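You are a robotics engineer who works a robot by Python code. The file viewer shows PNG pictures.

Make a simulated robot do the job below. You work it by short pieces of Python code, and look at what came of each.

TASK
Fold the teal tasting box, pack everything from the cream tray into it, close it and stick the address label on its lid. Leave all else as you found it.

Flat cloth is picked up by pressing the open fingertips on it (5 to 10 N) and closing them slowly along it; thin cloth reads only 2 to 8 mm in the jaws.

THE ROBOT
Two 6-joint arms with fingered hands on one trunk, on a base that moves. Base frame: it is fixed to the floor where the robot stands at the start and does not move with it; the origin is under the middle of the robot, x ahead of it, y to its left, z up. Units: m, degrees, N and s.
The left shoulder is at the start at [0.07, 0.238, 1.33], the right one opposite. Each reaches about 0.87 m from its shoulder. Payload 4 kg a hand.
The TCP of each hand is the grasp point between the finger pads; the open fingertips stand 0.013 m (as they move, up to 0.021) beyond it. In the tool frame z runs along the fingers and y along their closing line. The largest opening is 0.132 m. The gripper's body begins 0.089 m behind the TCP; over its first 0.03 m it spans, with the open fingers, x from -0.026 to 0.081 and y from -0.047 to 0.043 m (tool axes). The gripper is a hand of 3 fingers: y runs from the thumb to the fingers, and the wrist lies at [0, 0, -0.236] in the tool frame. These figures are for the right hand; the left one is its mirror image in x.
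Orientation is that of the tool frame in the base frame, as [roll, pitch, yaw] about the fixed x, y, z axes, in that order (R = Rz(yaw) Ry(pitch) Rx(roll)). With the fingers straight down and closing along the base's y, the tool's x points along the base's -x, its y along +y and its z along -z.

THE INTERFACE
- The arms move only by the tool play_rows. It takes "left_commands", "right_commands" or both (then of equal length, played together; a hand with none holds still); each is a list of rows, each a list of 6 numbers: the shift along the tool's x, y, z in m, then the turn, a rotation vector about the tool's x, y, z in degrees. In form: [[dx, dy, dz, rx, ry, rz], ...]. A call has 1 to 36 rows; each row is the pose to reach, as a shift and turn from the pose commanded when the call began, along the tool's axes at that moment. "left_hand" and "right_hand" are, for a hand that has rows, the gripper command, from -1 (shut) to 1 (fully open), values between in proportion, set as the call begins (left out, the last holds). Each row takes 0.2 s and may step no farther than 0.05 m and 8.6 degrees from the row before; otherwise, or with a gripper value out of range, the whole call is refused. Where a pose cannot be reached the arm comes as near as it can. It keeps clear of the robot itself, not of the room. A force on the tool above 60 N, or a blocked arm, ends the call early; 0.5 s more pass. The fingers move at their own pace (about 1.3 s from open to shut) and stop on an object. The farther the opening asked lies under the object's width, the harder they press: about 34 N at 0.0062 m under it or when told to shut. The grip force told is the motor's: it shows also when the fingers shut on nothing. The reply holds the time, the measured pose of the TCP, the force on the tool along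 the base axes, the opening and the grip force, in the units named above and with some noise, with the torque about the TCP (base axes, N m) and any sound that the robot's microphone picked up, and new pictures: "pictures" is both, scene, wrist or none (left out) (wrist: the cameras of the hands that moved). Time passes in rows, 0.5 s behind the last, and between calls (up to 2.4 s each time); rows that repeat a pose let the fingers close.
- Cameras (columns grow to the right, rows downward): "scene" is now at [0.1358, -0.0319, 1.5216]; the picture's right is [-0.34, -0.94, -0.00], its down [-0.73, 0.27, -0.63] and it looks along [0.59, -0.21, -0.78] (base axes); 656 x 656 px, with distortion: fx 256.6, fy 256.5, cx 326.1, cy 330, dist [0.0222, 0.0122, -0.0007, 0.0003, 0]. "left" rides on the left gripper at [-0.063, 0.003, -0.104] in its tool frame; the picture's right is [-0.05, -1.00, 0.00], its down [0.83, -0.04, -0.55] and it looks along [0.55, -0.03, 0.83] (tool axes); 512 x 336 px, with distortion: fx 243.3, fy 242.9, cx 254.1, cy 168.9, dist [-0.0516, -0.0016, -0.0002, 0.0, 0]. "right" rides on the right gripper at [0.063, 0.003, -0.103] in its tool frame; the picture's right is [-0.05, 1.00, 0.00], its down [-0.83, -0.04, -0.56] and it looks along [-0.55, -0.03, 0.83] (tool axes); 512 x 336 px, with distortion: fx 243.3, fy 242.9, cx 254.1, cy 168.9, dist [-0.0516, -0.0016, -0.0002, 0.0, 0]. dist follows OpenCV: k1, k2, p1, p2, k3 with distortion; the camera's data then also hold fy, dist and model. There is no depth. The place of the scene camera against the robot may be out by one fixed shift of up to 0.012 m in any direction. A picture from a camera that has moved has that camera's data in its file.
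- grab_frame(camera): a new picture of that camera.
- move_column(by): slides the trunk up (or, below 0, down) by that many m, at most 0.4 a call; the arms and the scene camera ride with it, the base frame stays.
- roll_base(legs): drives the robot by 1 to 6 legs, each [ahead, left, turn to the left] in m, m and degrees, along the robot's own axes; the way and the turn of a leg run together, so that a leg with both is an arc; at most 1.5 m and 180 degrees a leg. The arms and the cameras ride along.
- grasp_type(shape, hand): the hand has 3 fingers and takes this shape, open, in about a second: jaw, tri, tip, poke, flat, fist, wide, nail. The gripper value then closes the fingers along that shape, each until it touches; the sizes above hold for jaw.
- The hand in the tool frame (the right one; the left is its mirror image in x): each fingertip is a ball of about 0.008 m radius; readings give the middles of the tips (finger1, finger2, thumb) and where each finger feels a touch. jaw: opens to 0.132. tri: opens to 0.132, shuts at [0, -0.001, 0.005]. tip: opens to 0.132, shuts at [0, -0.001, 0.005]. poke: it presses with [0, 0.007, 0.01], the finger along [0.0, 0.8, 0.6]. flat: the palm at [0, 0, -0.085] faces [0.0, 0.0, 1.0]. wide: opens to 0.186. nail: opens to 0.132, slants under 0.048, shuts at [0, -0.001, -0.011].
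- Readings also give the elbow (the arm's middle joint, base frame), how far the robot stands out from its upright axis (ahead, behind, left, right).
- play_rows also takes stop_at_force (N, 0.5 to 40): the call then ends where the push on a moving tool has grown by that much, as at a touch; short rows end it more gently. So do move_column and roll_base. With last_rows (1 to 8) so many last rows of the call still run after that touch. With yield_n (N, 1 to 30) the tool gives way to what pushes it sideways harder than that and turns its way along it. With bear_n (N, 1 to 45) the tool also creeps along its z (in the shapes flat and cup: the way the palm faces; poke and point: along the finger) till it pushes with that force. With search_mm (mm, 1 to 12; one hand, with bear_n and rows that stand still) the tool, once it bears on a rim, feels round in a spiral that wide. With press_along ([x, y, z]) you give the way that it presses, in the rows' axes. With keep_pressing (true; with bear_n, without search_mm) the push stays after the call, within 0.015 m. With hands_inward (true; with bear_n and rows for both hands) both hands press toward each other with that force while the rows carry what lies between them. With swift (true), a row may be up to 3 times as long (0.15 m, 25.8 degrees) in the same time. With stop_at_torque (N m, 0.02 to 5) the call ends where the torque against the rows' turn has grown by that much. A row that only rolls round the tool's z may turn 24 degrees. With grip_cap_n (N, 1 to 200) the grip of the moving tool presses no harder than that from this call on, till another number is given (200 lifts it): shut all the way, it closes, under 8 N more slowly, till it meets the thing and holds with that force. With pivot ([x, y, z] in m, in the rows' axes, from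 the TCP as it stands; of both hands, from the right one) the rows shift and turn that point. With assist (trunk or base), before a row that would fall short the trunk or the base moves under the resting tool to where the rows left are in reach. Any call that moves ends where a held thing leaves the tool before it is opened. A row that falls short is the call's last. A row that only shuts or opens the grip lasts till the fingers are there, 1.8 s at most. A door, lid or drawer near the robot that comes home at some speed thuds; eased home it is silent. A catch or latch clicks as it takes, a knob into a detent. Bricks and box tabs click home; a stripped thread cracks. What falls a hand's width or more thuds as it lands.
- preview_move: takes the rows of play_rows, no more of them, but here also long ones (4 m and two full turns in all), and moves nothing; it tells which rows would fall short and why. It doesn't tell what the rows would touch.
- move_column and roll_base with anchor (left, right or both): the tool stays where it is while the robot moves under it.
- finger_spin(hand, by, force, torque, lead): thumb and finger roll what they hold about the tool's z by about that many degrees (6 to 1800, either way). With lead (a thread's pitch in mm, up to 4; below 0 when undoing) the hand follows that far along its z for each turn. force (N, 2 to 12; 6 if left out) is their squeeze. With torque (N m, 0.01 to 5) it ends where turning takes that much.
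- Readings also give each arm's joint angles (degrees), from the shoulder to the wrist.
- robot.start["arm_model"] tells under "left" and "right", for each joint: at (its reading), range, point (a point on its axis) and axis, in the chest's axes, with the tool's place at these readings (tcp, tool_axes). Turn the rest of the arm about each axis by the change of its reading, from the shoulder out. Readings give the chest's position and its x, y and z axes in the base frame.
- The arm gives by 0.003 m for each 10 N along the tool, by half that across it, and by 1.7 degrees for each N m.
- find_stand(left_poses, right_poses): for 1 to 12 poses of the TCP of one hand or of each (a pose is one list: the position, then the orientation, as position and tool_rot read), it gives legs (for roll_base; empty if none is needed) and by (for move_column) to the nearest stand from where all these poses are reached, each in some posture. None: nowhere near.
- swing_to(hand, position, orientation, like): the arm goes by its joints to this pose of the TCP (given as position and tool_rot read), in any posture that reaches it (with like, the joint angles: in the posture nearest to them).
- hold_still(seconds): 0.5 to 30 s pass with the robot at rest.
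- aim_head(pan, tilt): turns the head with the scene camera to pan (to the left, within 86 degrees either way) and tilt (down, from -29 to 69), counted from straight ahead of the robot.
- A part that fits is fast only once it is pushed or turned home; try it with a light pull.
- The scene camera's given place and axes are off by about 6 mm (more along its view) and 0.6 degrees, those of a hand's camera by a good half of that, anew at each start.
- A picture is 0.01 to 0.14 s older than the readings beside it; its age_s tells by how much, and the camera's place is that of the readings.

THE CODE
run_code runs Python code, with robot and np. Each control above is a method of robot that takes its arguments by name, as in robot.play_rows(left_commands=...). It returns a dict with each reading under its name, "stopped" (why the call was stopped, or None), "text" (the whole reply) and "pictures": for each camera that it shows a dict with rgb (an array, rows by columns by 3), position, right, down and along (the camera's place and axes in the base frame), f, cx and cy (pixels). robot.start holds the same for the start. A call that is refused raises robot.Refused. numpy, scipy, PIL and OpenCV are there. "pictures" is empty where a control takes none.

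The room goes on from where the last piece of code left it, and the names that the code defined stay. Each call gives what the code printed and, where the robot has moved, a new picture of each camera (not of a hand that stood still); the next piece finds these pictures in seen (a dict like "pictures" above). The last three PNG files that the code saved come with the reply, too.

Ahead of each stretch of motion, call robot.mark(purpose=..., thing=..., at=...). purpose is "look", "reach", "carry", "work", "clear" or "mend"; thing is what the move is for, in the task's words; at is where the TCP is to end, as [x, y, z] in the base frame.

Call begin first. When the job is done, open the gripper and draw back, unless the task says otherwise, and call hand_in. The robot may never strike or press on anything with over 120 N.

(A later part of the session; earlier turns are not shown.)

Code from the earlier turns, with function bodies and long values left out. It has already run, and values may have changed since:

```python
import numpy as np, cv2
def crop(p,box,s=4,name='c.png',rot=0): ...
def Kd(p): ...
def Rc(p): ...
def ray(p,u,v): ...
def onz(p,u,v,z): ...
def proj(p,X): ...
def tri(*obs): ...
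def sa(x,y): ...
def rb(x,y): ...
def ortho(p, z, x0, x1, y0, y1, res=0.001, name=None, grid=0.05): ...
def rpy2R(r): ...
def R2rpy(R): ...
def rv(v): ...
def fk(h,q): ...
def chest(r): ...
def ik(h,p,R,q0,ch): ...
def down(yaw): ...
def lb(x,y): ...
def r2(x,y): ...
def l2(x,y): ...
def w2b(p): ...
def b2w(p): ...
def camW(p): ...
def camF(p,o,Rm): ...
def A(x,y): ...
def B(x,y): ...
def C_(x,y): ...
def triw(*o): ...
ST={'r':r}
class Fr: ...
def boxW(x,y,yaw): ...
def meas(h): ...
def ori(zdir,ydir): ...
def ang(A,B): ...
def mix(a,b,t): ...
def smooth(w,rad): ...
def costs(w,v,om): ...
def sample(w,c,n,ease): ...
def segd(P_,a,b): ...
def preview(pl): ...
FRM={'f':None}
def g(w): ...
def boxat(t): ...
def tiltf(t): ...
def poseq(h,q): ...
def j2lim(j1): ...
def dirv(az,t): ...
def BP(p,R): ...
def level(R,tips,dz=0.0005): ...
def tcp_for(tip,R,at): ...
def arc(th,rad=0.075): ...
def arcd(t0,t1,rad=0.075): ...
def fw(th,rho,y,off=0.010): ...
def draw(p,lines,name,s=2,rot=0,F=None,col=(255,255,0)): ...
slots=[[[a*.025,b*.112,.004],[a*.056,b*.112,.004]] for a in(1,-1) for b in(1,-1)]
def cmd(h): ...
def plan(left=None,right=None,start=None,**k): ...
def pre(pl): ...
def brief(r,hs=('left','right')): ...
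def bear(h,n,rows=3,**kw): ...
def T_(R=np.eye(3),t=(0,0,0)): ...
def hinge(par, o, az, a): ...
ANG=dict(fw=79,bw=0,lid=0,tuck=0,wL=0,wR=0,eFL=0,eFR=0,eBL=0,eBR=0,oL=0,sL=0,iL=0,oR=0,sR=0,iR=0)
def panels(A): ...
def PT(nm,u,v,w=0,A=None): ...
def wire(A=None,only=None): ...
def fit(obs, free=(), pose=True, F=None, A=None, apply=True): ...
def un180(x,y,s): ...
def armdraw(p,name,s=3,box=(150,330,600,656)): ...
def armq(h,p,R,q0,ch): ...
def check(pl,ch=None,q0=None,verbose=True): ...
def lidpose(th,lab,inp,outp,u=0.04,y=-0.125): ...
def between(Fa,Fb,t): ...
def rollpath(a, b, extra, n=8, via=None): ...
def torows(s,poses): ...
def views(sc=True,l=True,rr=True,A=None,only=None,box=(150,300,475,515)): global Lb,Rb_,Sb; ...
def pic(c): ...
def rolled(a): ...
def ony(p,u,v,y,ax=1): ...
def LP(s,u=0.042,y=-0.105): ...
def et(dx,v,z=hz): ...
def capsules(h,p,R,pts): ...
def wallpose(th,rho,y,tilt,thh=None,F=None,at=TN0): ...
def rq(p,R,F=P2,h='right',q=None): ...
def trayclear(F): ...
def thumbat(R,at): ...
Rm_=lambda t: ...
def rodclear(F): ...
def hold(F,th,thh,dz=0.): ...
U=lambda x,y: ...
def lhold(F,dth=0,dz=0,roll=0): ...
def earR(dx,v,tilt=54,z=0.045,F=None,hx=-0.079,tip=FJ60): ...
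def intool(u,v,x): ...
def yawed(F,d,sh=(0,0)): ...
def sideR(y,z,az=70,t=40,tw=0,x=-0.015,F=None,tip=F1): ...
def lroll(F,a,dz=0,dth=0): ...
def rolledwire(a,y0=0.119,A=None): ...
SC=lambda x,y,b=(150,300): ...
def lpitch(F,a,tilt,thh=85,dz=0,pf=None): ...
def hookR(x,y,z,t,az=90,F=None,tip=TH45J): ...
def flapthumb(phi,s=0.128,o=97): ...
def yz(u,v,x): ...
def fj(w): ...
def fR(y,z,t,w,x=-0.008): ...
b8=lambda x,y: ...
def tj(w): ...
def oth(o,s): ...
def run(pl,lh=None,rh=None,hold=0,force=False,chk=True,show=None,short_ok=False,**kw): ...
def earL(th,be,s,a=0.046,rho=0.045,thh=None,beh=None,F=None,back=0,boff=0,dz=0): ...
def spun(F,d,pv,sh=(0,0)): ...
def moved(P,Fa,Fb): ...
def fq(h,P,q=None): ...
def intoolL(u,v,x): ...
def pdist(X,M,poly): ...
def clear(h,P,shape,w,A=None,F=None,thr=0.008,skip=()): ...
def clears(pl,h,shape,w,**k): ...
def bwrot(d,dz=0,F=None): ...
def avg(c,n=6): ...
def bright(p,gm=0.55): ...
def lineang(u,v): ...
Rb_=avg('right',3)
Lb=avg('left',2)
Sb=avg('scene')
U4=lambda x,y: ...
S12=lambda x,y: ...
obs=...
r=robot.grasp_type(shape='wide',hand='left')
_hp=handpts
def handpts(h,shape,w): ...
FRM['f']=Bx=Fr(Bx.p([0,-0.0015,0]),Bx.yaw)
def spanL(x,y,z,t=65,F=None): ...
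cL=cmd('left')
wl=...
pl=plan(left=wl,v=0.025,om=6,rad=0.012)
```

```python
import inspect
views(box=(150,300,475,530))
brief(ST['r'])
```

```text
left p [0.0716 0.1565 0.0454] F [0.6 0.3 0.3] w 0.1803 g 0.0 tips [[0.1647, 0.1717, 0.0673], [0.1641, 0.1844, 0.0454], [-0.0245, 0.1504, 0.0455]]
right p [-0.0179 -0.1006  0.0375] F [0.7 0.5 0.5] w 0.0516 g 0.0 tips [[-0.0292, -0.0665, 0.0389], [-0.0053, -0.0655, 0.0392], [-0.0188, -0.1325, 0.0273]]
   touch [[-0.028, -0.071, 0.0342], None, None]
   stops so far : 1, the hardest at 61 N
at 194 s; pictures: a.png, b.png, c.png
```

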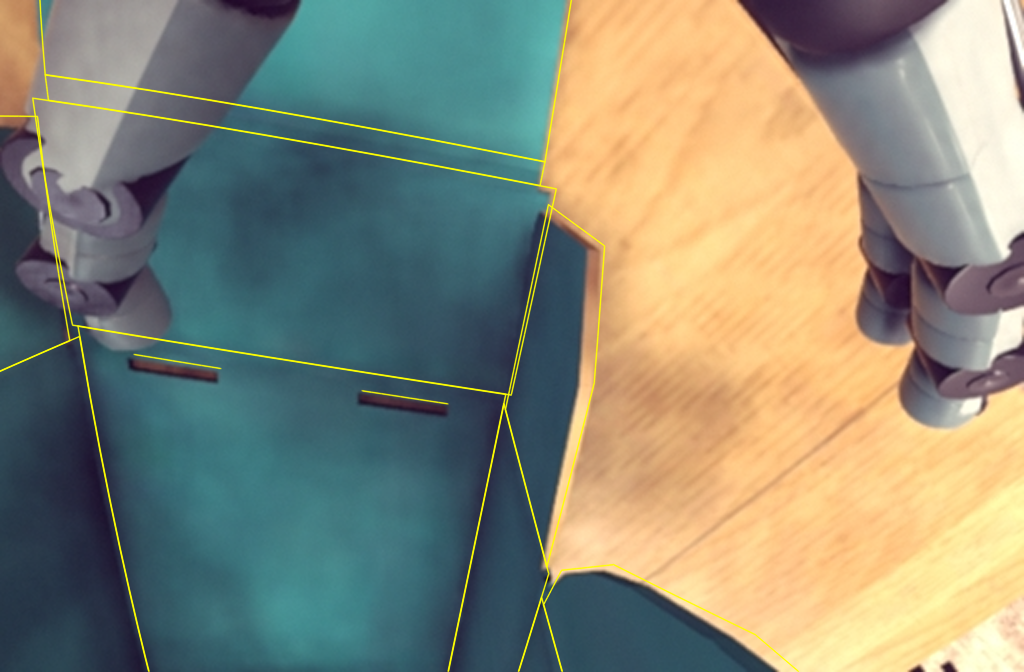

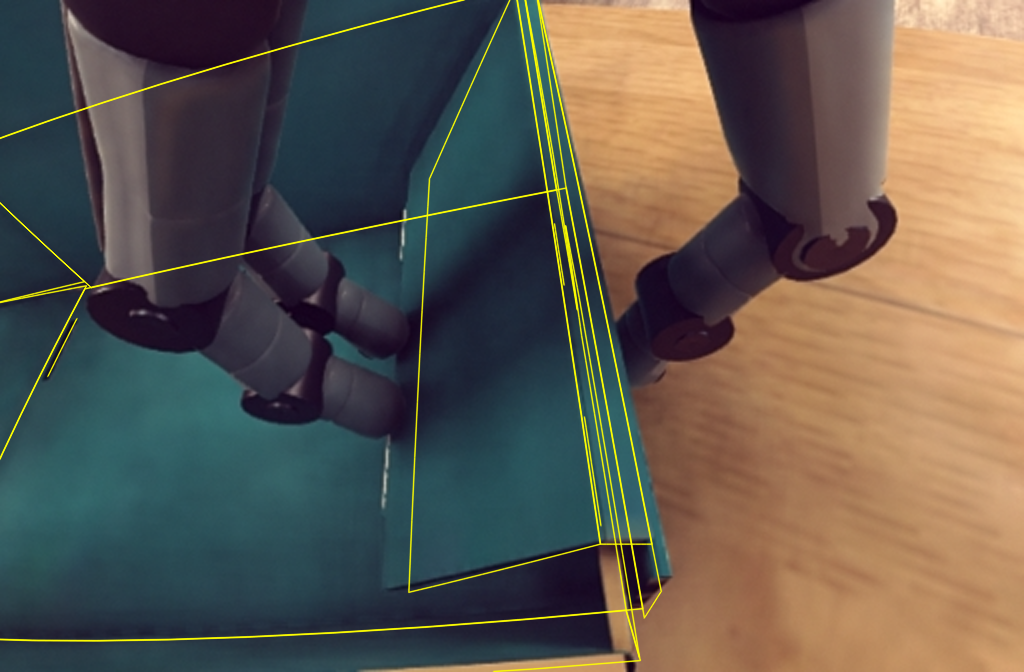

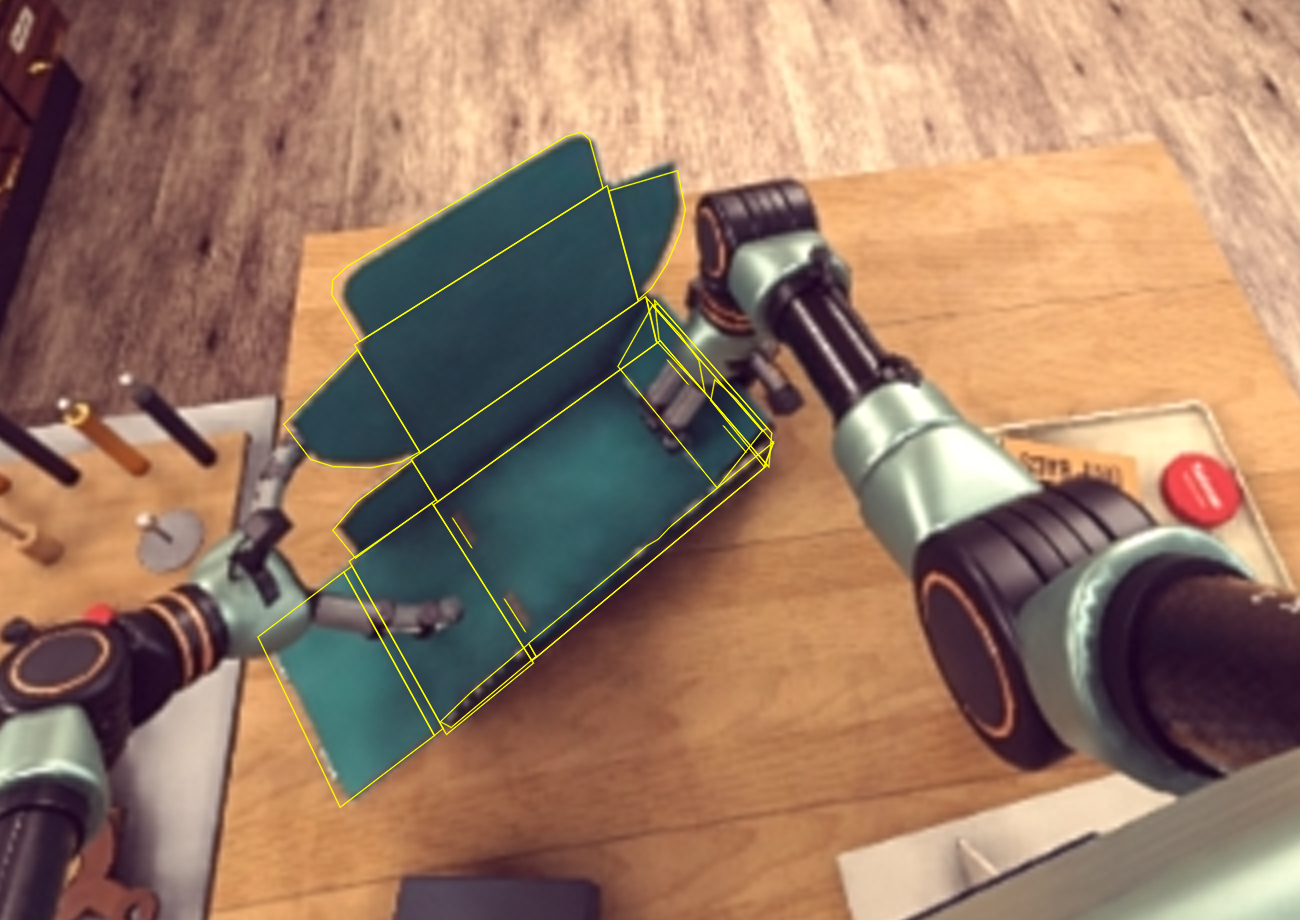

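```python
F=FRM['f']
pr=cmd('right'); prr=(pr[0]+F.R@np.array([0,0.003,-0.004]),pr[1])
pl=plan(left=wl,right=[prr],v=0.03,rad=0.012)
print(len(pl['left'])); clears(pl,'left','wide',0.18)
print(check(pl,verbose=False),pre(pl))
for P in pl['left']: print(F.inv(P[0]))
```

```text
6
  row 5 eFL-th0t 6
  row 6 eFL-th0 1, eBL-f20 4
{'left': array([  0.4246,   8.7215,   0.    ,  52.8139,  86.6205, -65.6539, -30.3431]), 'left_card': np.float64(0.3786571729155158), 'left_rod': np.float64(0.13069485341445058), 'right': array([  18.3914,   -5.7066,    0.    ,   54.336 ,    5.4146,  -76.0896, -107.8627]), 'right_card': np.float64(0.07922661666328534), 'right_rod': np.float64(0.381762301383248)} []
[0.065  0.1669 0.0535]
[0.0515 0.1863 0.0673]
[0.0278 0.1972 0.0748]
[0.0034 0.2015 0.0739]
[0.001  0.1815 0.0566]
[0.001 0.17  0.052]
at 194 s; pictures: scene
```

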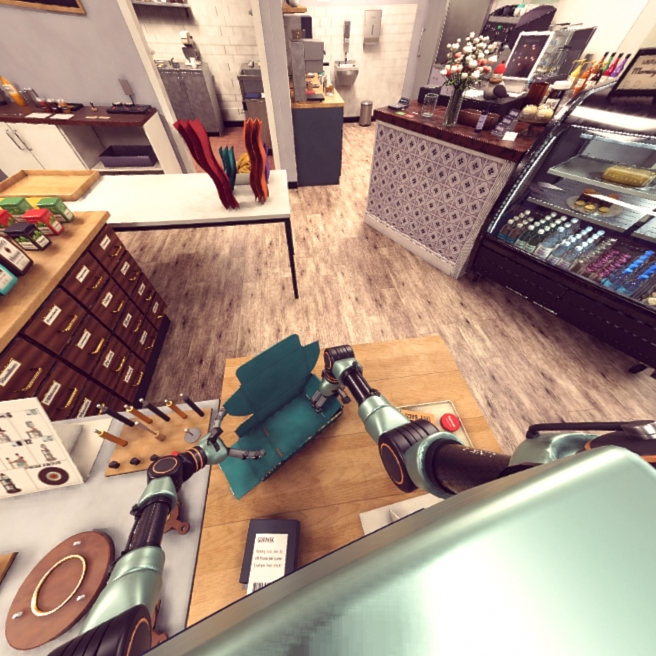

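```python
robot.mark(purpose='reach',thing='front and back walls of the tasting box',at=pl['left'][-1][0].tolist())
r=run(pl)
views(rr=False,box=(150,300,475,530))
```

```text
left p [0.0001 0.1705 0.0524] F [ 0.6 -0.1  0.1] w 0.1857 g 0.1 tips [[0.1024, 0.1765, 0.0689], [0.1012, 0.1856, 0.0464], [-0.101, 0.185, 0.0585]]
right p [-0.0193 -0.0957  0.0333] F [ 0.6 -0.4  0.5] w 0.0523 g 0.0 tips [[-0.0308, -0.0617, 0.0355], [-0.0068, -0.0625, 0.0349], [-0.0194, -0.1287, 0.0228]]
   touch [[-0.03, -0.0678, 0.0309], None, [-0.0195, -0.1205, 0.023]]
   stops so far : 1, the hardest at 61 N
at 195 s; pictures: scene, right, left, a.png, c.png
```

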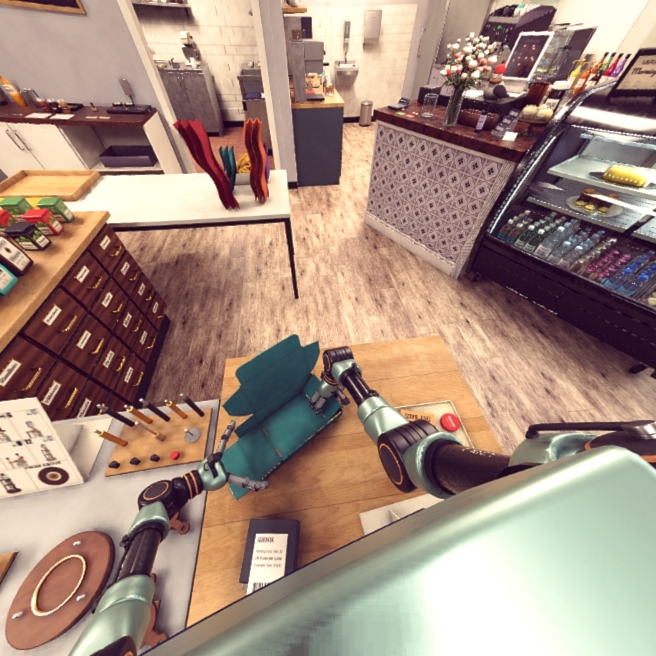

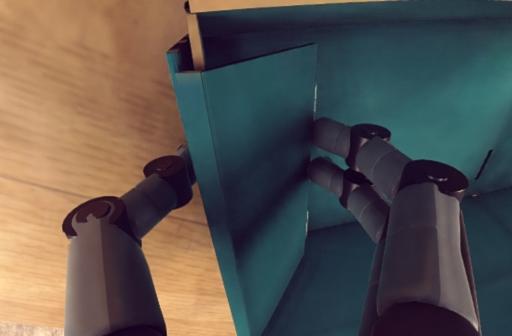

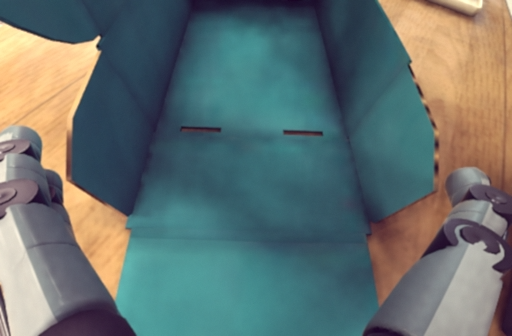

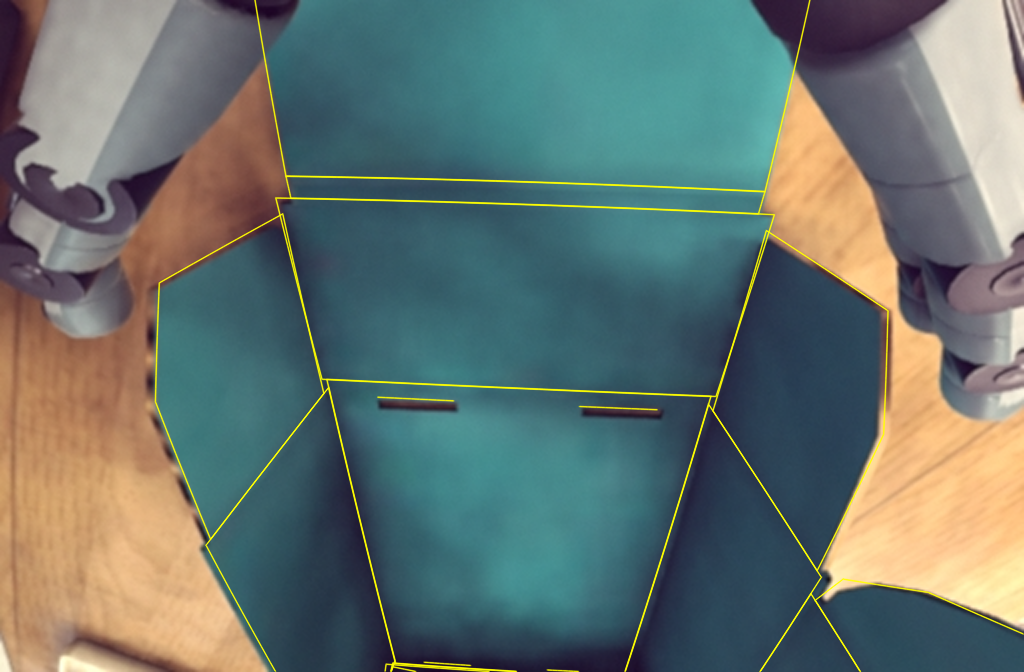

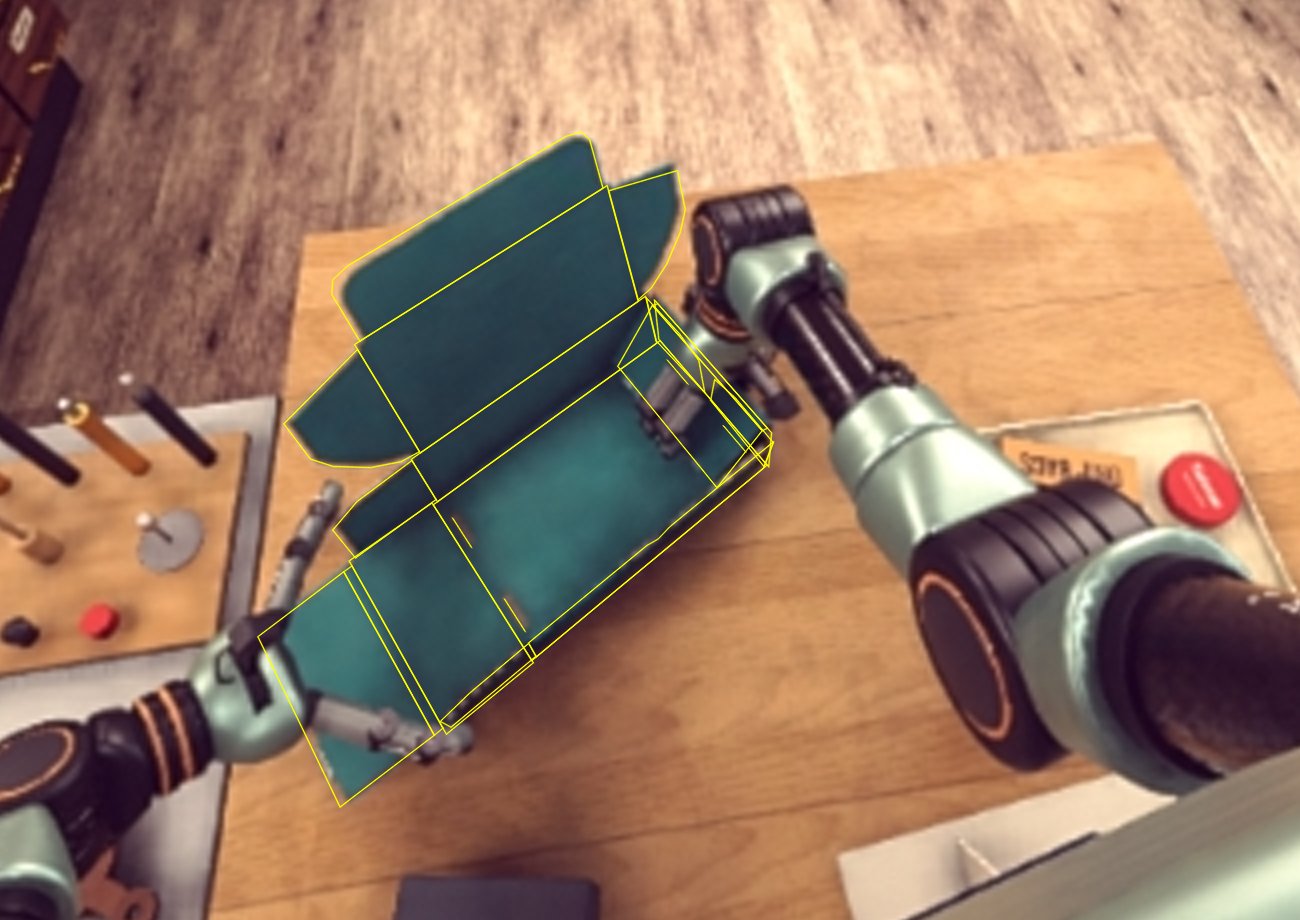

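```python
Pg=spanL(0.0,0.099,0.042)
pl=plan(left=[spanL(0.0,0.14,0.043),Pg],v=0.02,rad=0.02)
clears(pl,'left','wide',0.186,skip=('eFL','eBL'))
robot.mark(purpose='reach',thing='front and back walls of the tasting box',at=Pg[0].tolist())
r=run(pl,show=('left','right'))
views(rr=False,box=(150,300,475,530))
```

```text
row 4 bw-f20 5, wL-f21 7
  row 5 fw-th0 6, bw-f21 1, wL-f21 2
left p [-0.0007  0.1003  0.0417] F [1.1 4.1 0.7] w 0.1862 g 0.1 tips [[0.1016, 0.1061, 0.0581], [0.1005, 0.1153, 0.0356], [-0.1017, 0.115, 0.0479]]
   touch [[0.0576, 0.1466, 0.0723], None, [-0.0494, 0.1564, 0.0681]]
right p [-0.0178 -0.0989  0.0332] F [-0.8 -3.3  1.1] w 0.053 g 0.1 tips [[-0.0292, -0.0648, 0.0351], [-0.0052, -0.0657, 0.0346], [-0.0182, -0.1331, 0.0231]]
   touch [None, None, [-0.0181, -0.1257, 0.0231]]
   stops so far : 1, the hardest at 61 N
at 197 s; pictures: scene, left, a.png, c.png
```

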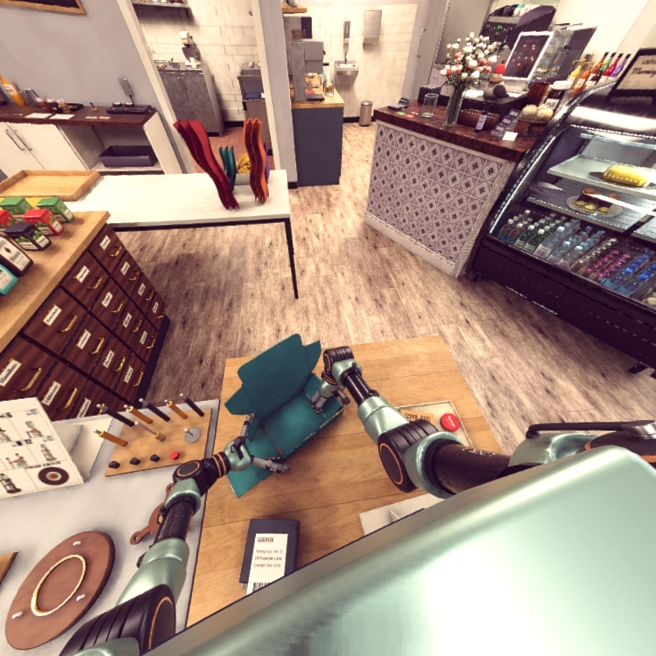

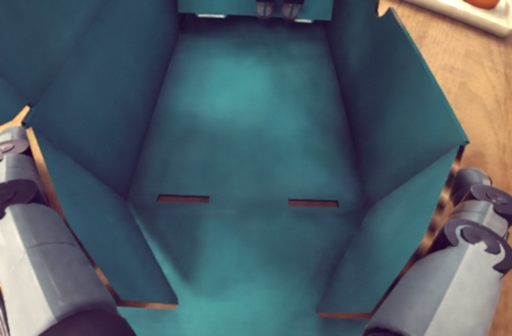

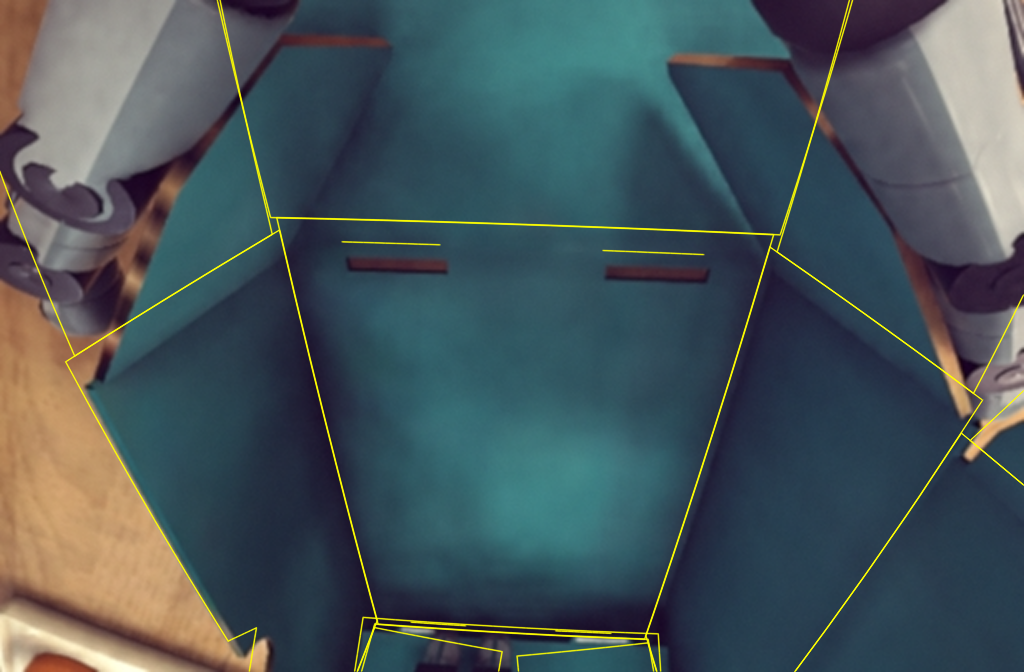

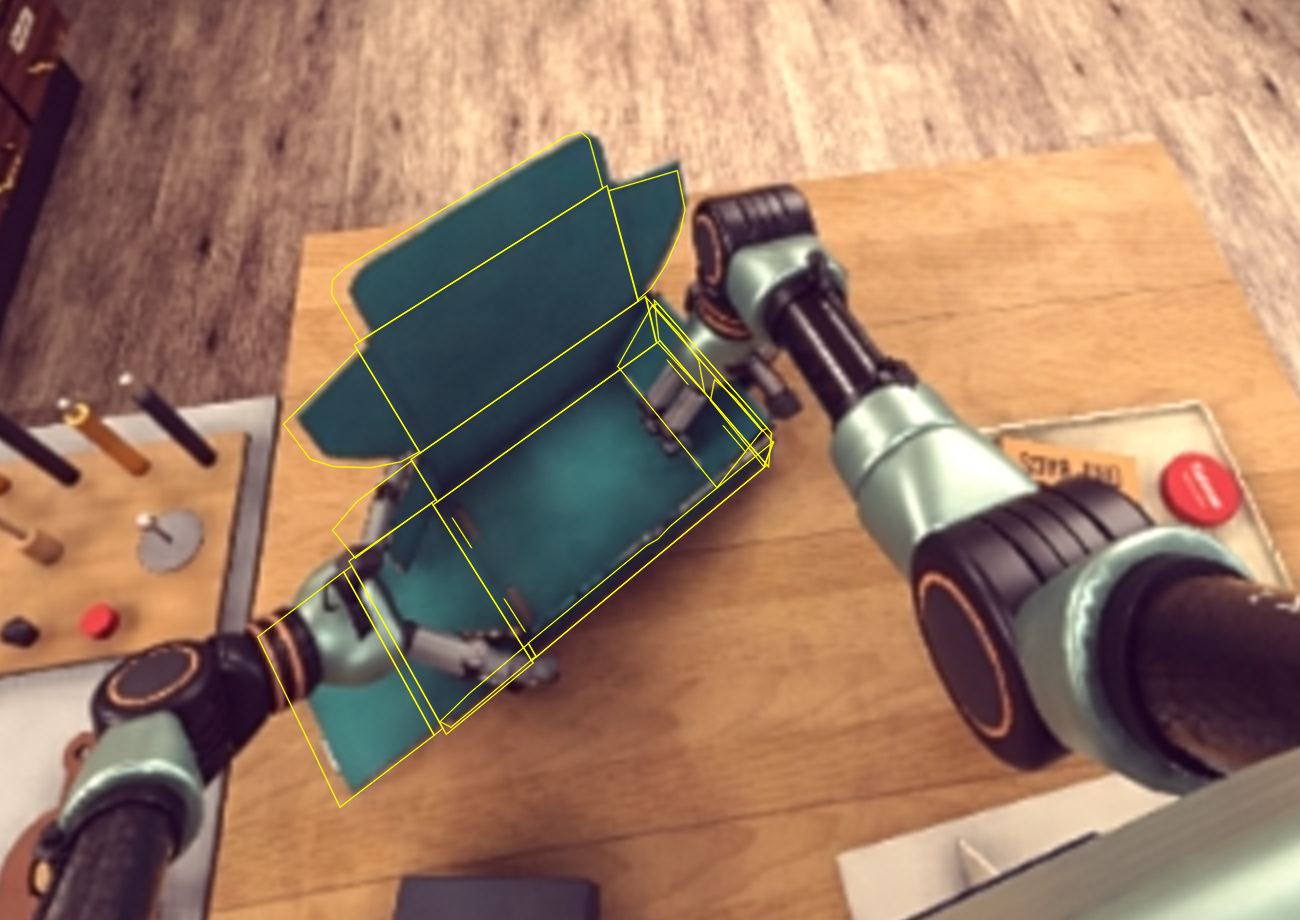

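```python
print(slots)
P0=cmd('left'); Pg=spanL(0.0,0.094,0.042)
robot.mark(purpose='work',thing='front and back walls of the tasting box',at=Pg[0].tolist())
pl={'left':[mix(P0,Pg,0.5),Pg,Pg,Pg,Pg]}
r=run(pl,lh=2*0.148/0.186-1,grip_cap_n=12,show=('left','right'),force=True)
views(box=(150,300,475,530))
```

```text
[[[0.025, 0.112, 0.004], [0.056, 0.112, 0.004]], [[0.025, -0.112, 0.004], [0.056, -0.112, 0.004]], [[-0.025, 0.112, 0.004], [-0.056, 0.112, 0.004]], [[-0.025, -0.112, 0.004], [-0.056, -0.112, 0.004]]]
left p [0.0008 0.0957 0.0421] Fmean [0.52 3.07 0.7 ] w 0.1733 g 4.7 tips [[0.097, 0.0989, 0.057], [0.0892, 0.1045, 0.0339], [-0.0952, 0.105, 0.0467]]
   touch [[0.0774, 0.1173, 0.0679], [0.0796, 0.1128, 0.0392], [-0.0463, 0.1479, 0.0694]]
right p [-0.0188 -0.0981  0.0319] Fmean [-0.55 -3.42 -0.51] w 0.0519 g 0.0 tips [[-0.0302, -0.064, 0.0339], [-0.0062, -0.0649, 0.0334], [-0.019, -0.13, 0.023]]
   touch [None, None, [-0.0192, -0.1225, 0.0236]]
   stops so far : 1, the hardest at 61 N
at 198 s; pictures: scene, left, a.png, b.png, c.png
```

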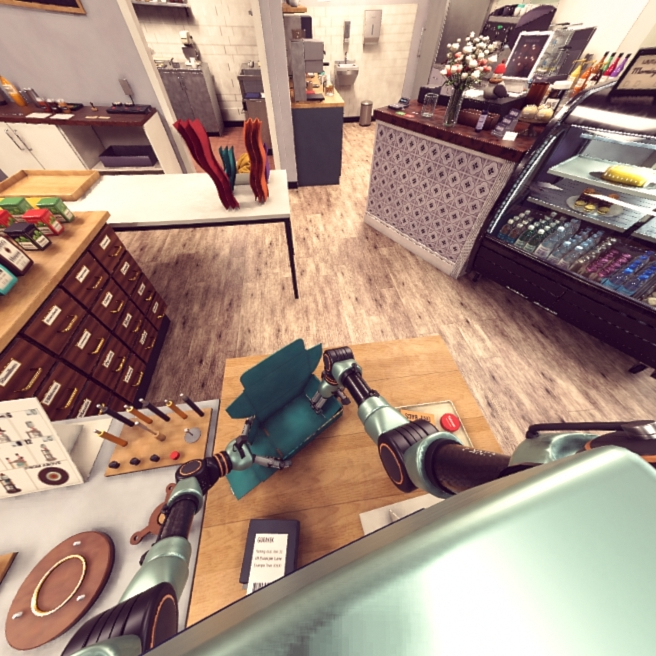

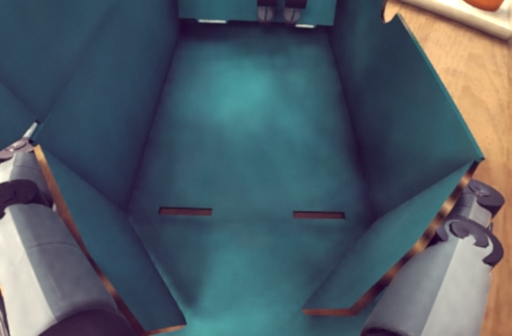

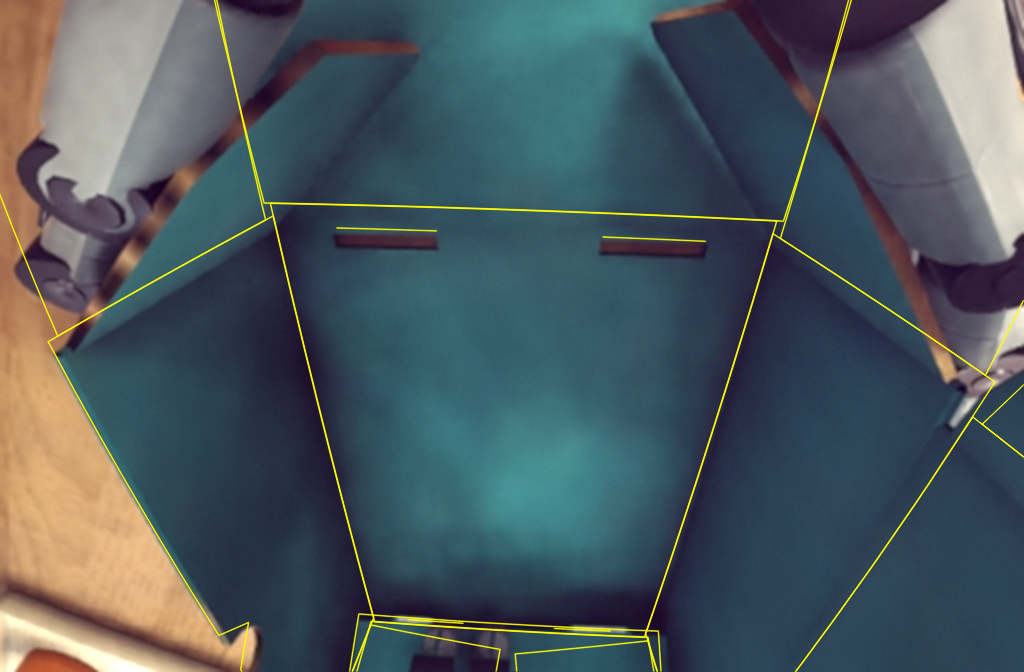

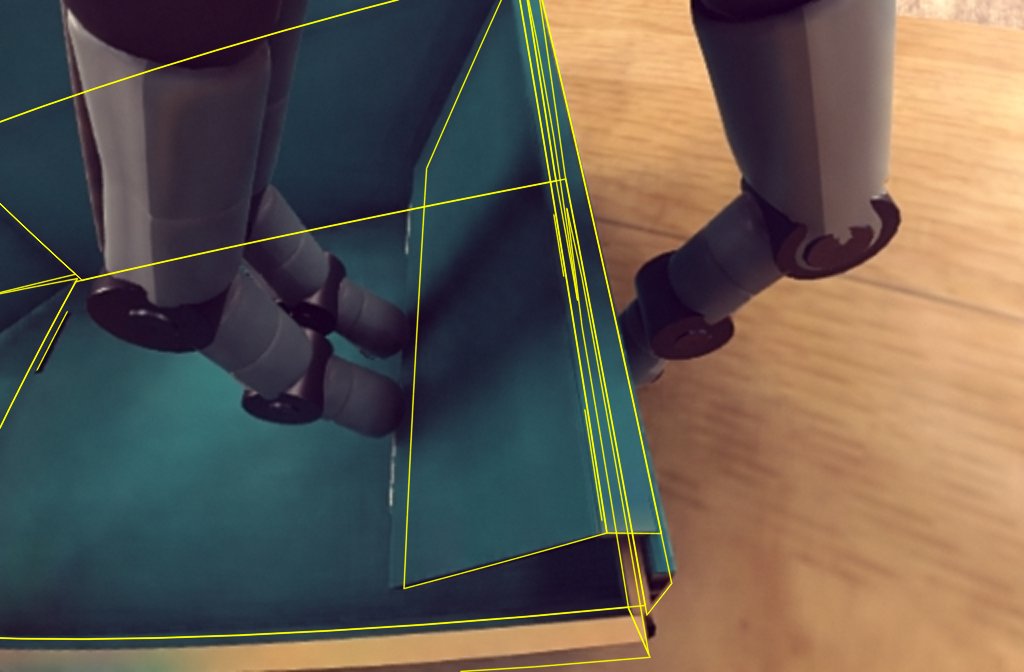

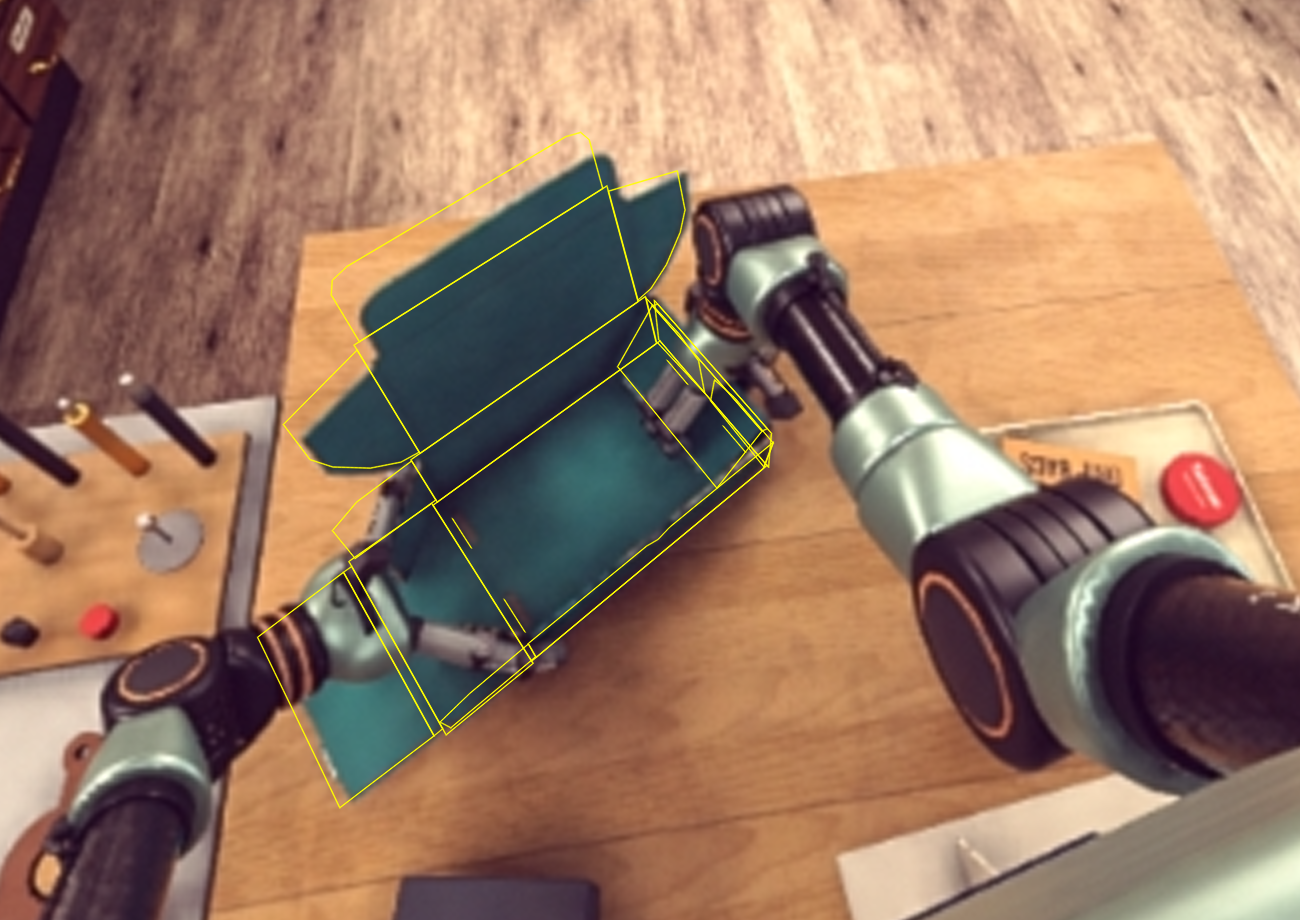

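```python
r=run({'left':[Pg]*5},lh=2*0.14/0.186-1,grip_cap_n=16,show=('left','right'),force=True)
print(r['text'][:1500])
```

```text
left p [0.0007 0.0958 0.042 ] Fmean [0.97 3.04 0.67] w 0.1713 g 4.7 tips [[0.0923, 0.0958, 0.0561], [0.0856, 0.1021, 0.0317], [-0.0928, 0.1041, 0.0455]]
   touch [None, [0.0766, 0.1126, 0.0383], [-0.0476, 0.1468, 0.0688]]
right p [-0.0188 -0.098   0.0323] Fmean [-0.62 -3.13 -0.07] w 0.0512 g 0.0 tips [[-0.0302, -0.0639, 0.0343], [-0.0062, -0.0647, 0.0338], [-0.0202, -0.1291, 0.0222]]
   touch [None, None, [-0.0194, -0.1231, 0.023]]
   stops so far : 1, the hardest at 61 N
time: 199.5
left_position: [0.9355, -0.2667, 0.821]
left_tool_rot: [179.7, 65.0, 111.8]
left_force: [-1.3, 3.4, 0.9]
left_mean force: [-0.25, 3.18, 0.67]
left_ft_torque: [0.01, -0.03, 0.07]
left_width: 0.1713
left_finger_force: 4.7
left_shape: wide
left_fingertips: [[-0.0126, 0.0916, -0.0059], [0.0122, 0.0849, -0.0013], [0.0001, -0.0935, -0.009]]
left_touch: [-, [0.0106, 0.0759, -0.0136], [-0.0029, -0.0483, -0.0575]]
left_joint angles: [5.6, 1.2, 0.0, 45.7, 81.5, -60.9, -32.2]
left_elbow: [0.6241, -0.0871, 1.1434]
right_position: [0.9904, -0.4536, 0.8113]
right_tool_rot: [169.2, -0.1, -158.7]
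right_force: [-0.2, -2.6, -0.1]
right_mean force: [0.6, -3.13, -0.07]
right_ft_torque: [0.02, 0.02, -0.01]
right_width: 0.0512
right_finger_force: 0.0
right_shape: jaw
right_fingertips: [[0.0119, 0.0337, 0.0044], [-0.0121, 0.0331, 0.0048], [0.0009, -0.0325, 0.0041]]
right_touch: [-, -, [0.0002, -0.0264, 0.0044]]
right_joint angles: [18.0, -5.8, 0.0, 55.0, 5.1, -76.3, -107.9]
right_elbow: [0.713, -0.5296, 1.1646]
left joints allow a turn about the tool's z of: [140.0, -200.0]
trunk travel left (down, up): [-0.904, 0.036]
robot x, y, heading: [0.504, -0.3369, 2.7]
stands out: [0.531, 0.268, 0.305, 0.298]
chest position: [0.5095, -0.3353, 1.4579]
chest axes: [[0.9988, 0.0495, -0.002], [-0.0495, 0.9988, -0.0002], [0.002, 0.0003, 1.0]]
head pan, tilt: [-20.0, 51.1]
stops so far: 1, the hardest at 61 N
at 200 s; pictures: scene
```

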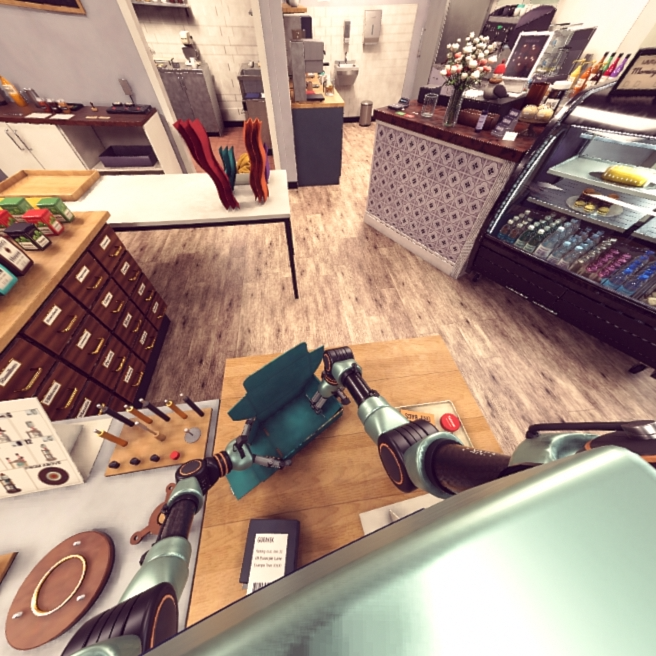

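```python
A=dict(ANG);A.update(eFL=38,eBL=30,bw=89,fw=85)
views(A=A,box=(150,300,475,530))
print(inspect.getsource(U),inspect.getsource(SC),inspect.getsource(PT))
```

```text
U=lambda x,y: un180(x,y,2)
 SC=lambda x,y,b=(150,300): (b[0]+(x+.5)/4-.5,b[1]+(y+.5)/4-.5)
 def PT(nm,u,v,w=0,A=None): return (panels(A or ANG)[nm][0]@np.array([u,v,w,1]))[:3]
at 200 s; pictures: a.png, b.png, c.png
```

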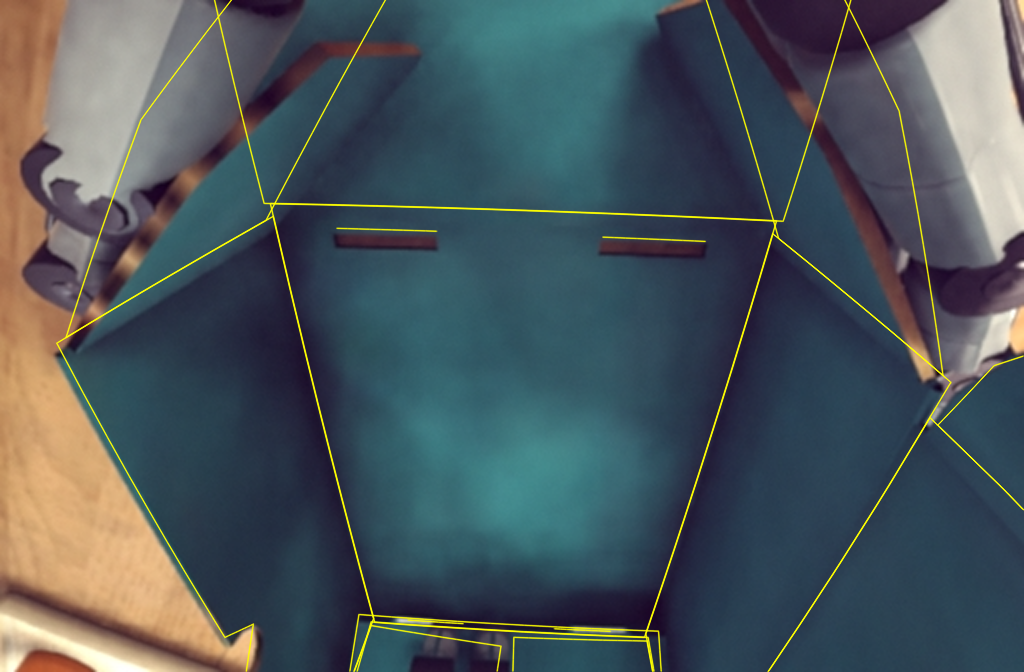

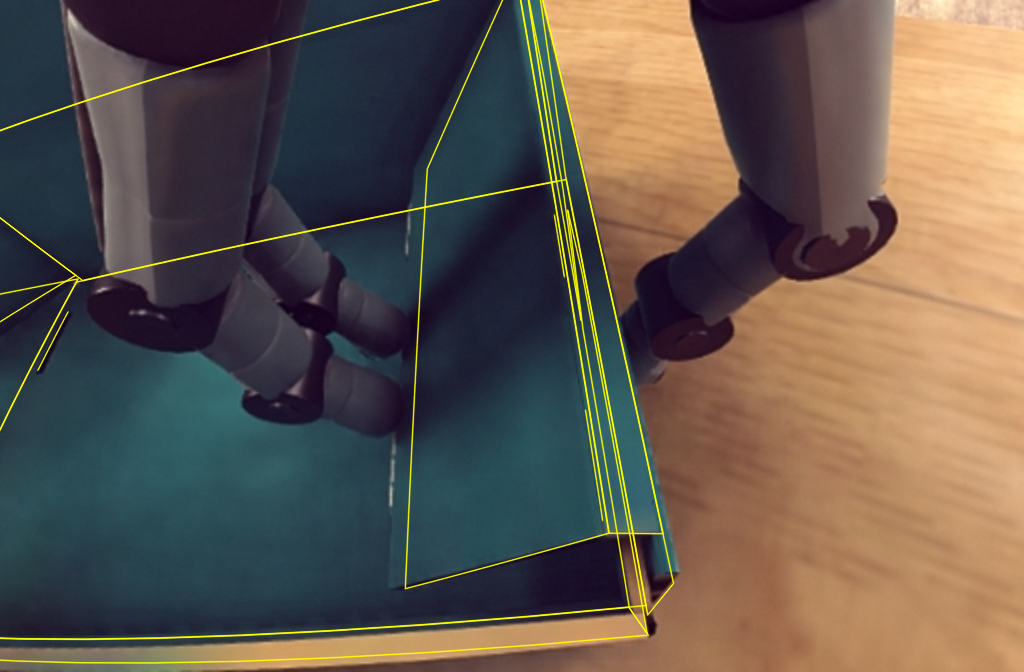

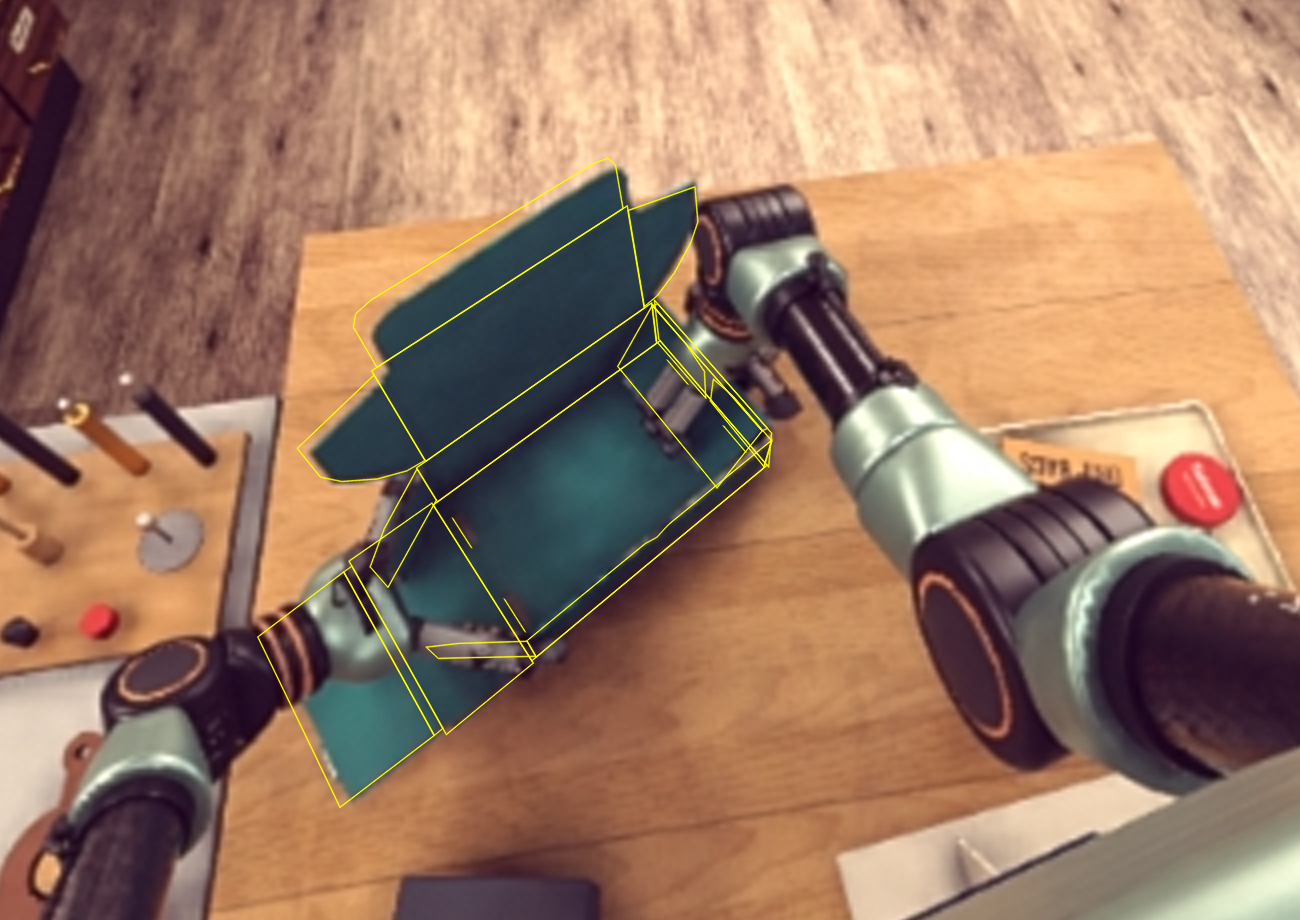

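```python
Pg=spanL(0.003,0.093,0.042)
r=run({'left':[Pg]*5},lh=-1,grip_cap_n=10,show=('left','right'),force=True)
A=dict(ANG);A.update(eFL=55,eBL=42,bw=90,fw=90)
views(A=A,sc=False)
```

```text
left p [0.0015 0.0943 0.0412] Fmean [-0.37  3.28  1.03] w 0.1705 g 4.5 tips [[0.0931, 0.0936, 0.0552], [0.0854, 0.0999, 0.0313], [-0.0927, 0.1041, 0.0453]]
   touch [None, [0.0754, 0.1136, 0.0385], [-0.0481, 0.1439, 0.0674]]
right p [-0.0185 -0.0978  0.0323] Fmean [-0.44 -2.47  0.39] w 0.0524 g 0.2 tips [[-0.03, -0.0637, 0.0344], [-0.006, -0.0645, 0.0338], [-0.0185, -0.1306, 0.0233]]
   touch [None, None, [-0.0189, -0.1219, 0.0223]]
   stops so far : 1, the hardest at 61 N
at 201 s; pictures: scene, a.png, b.png
```

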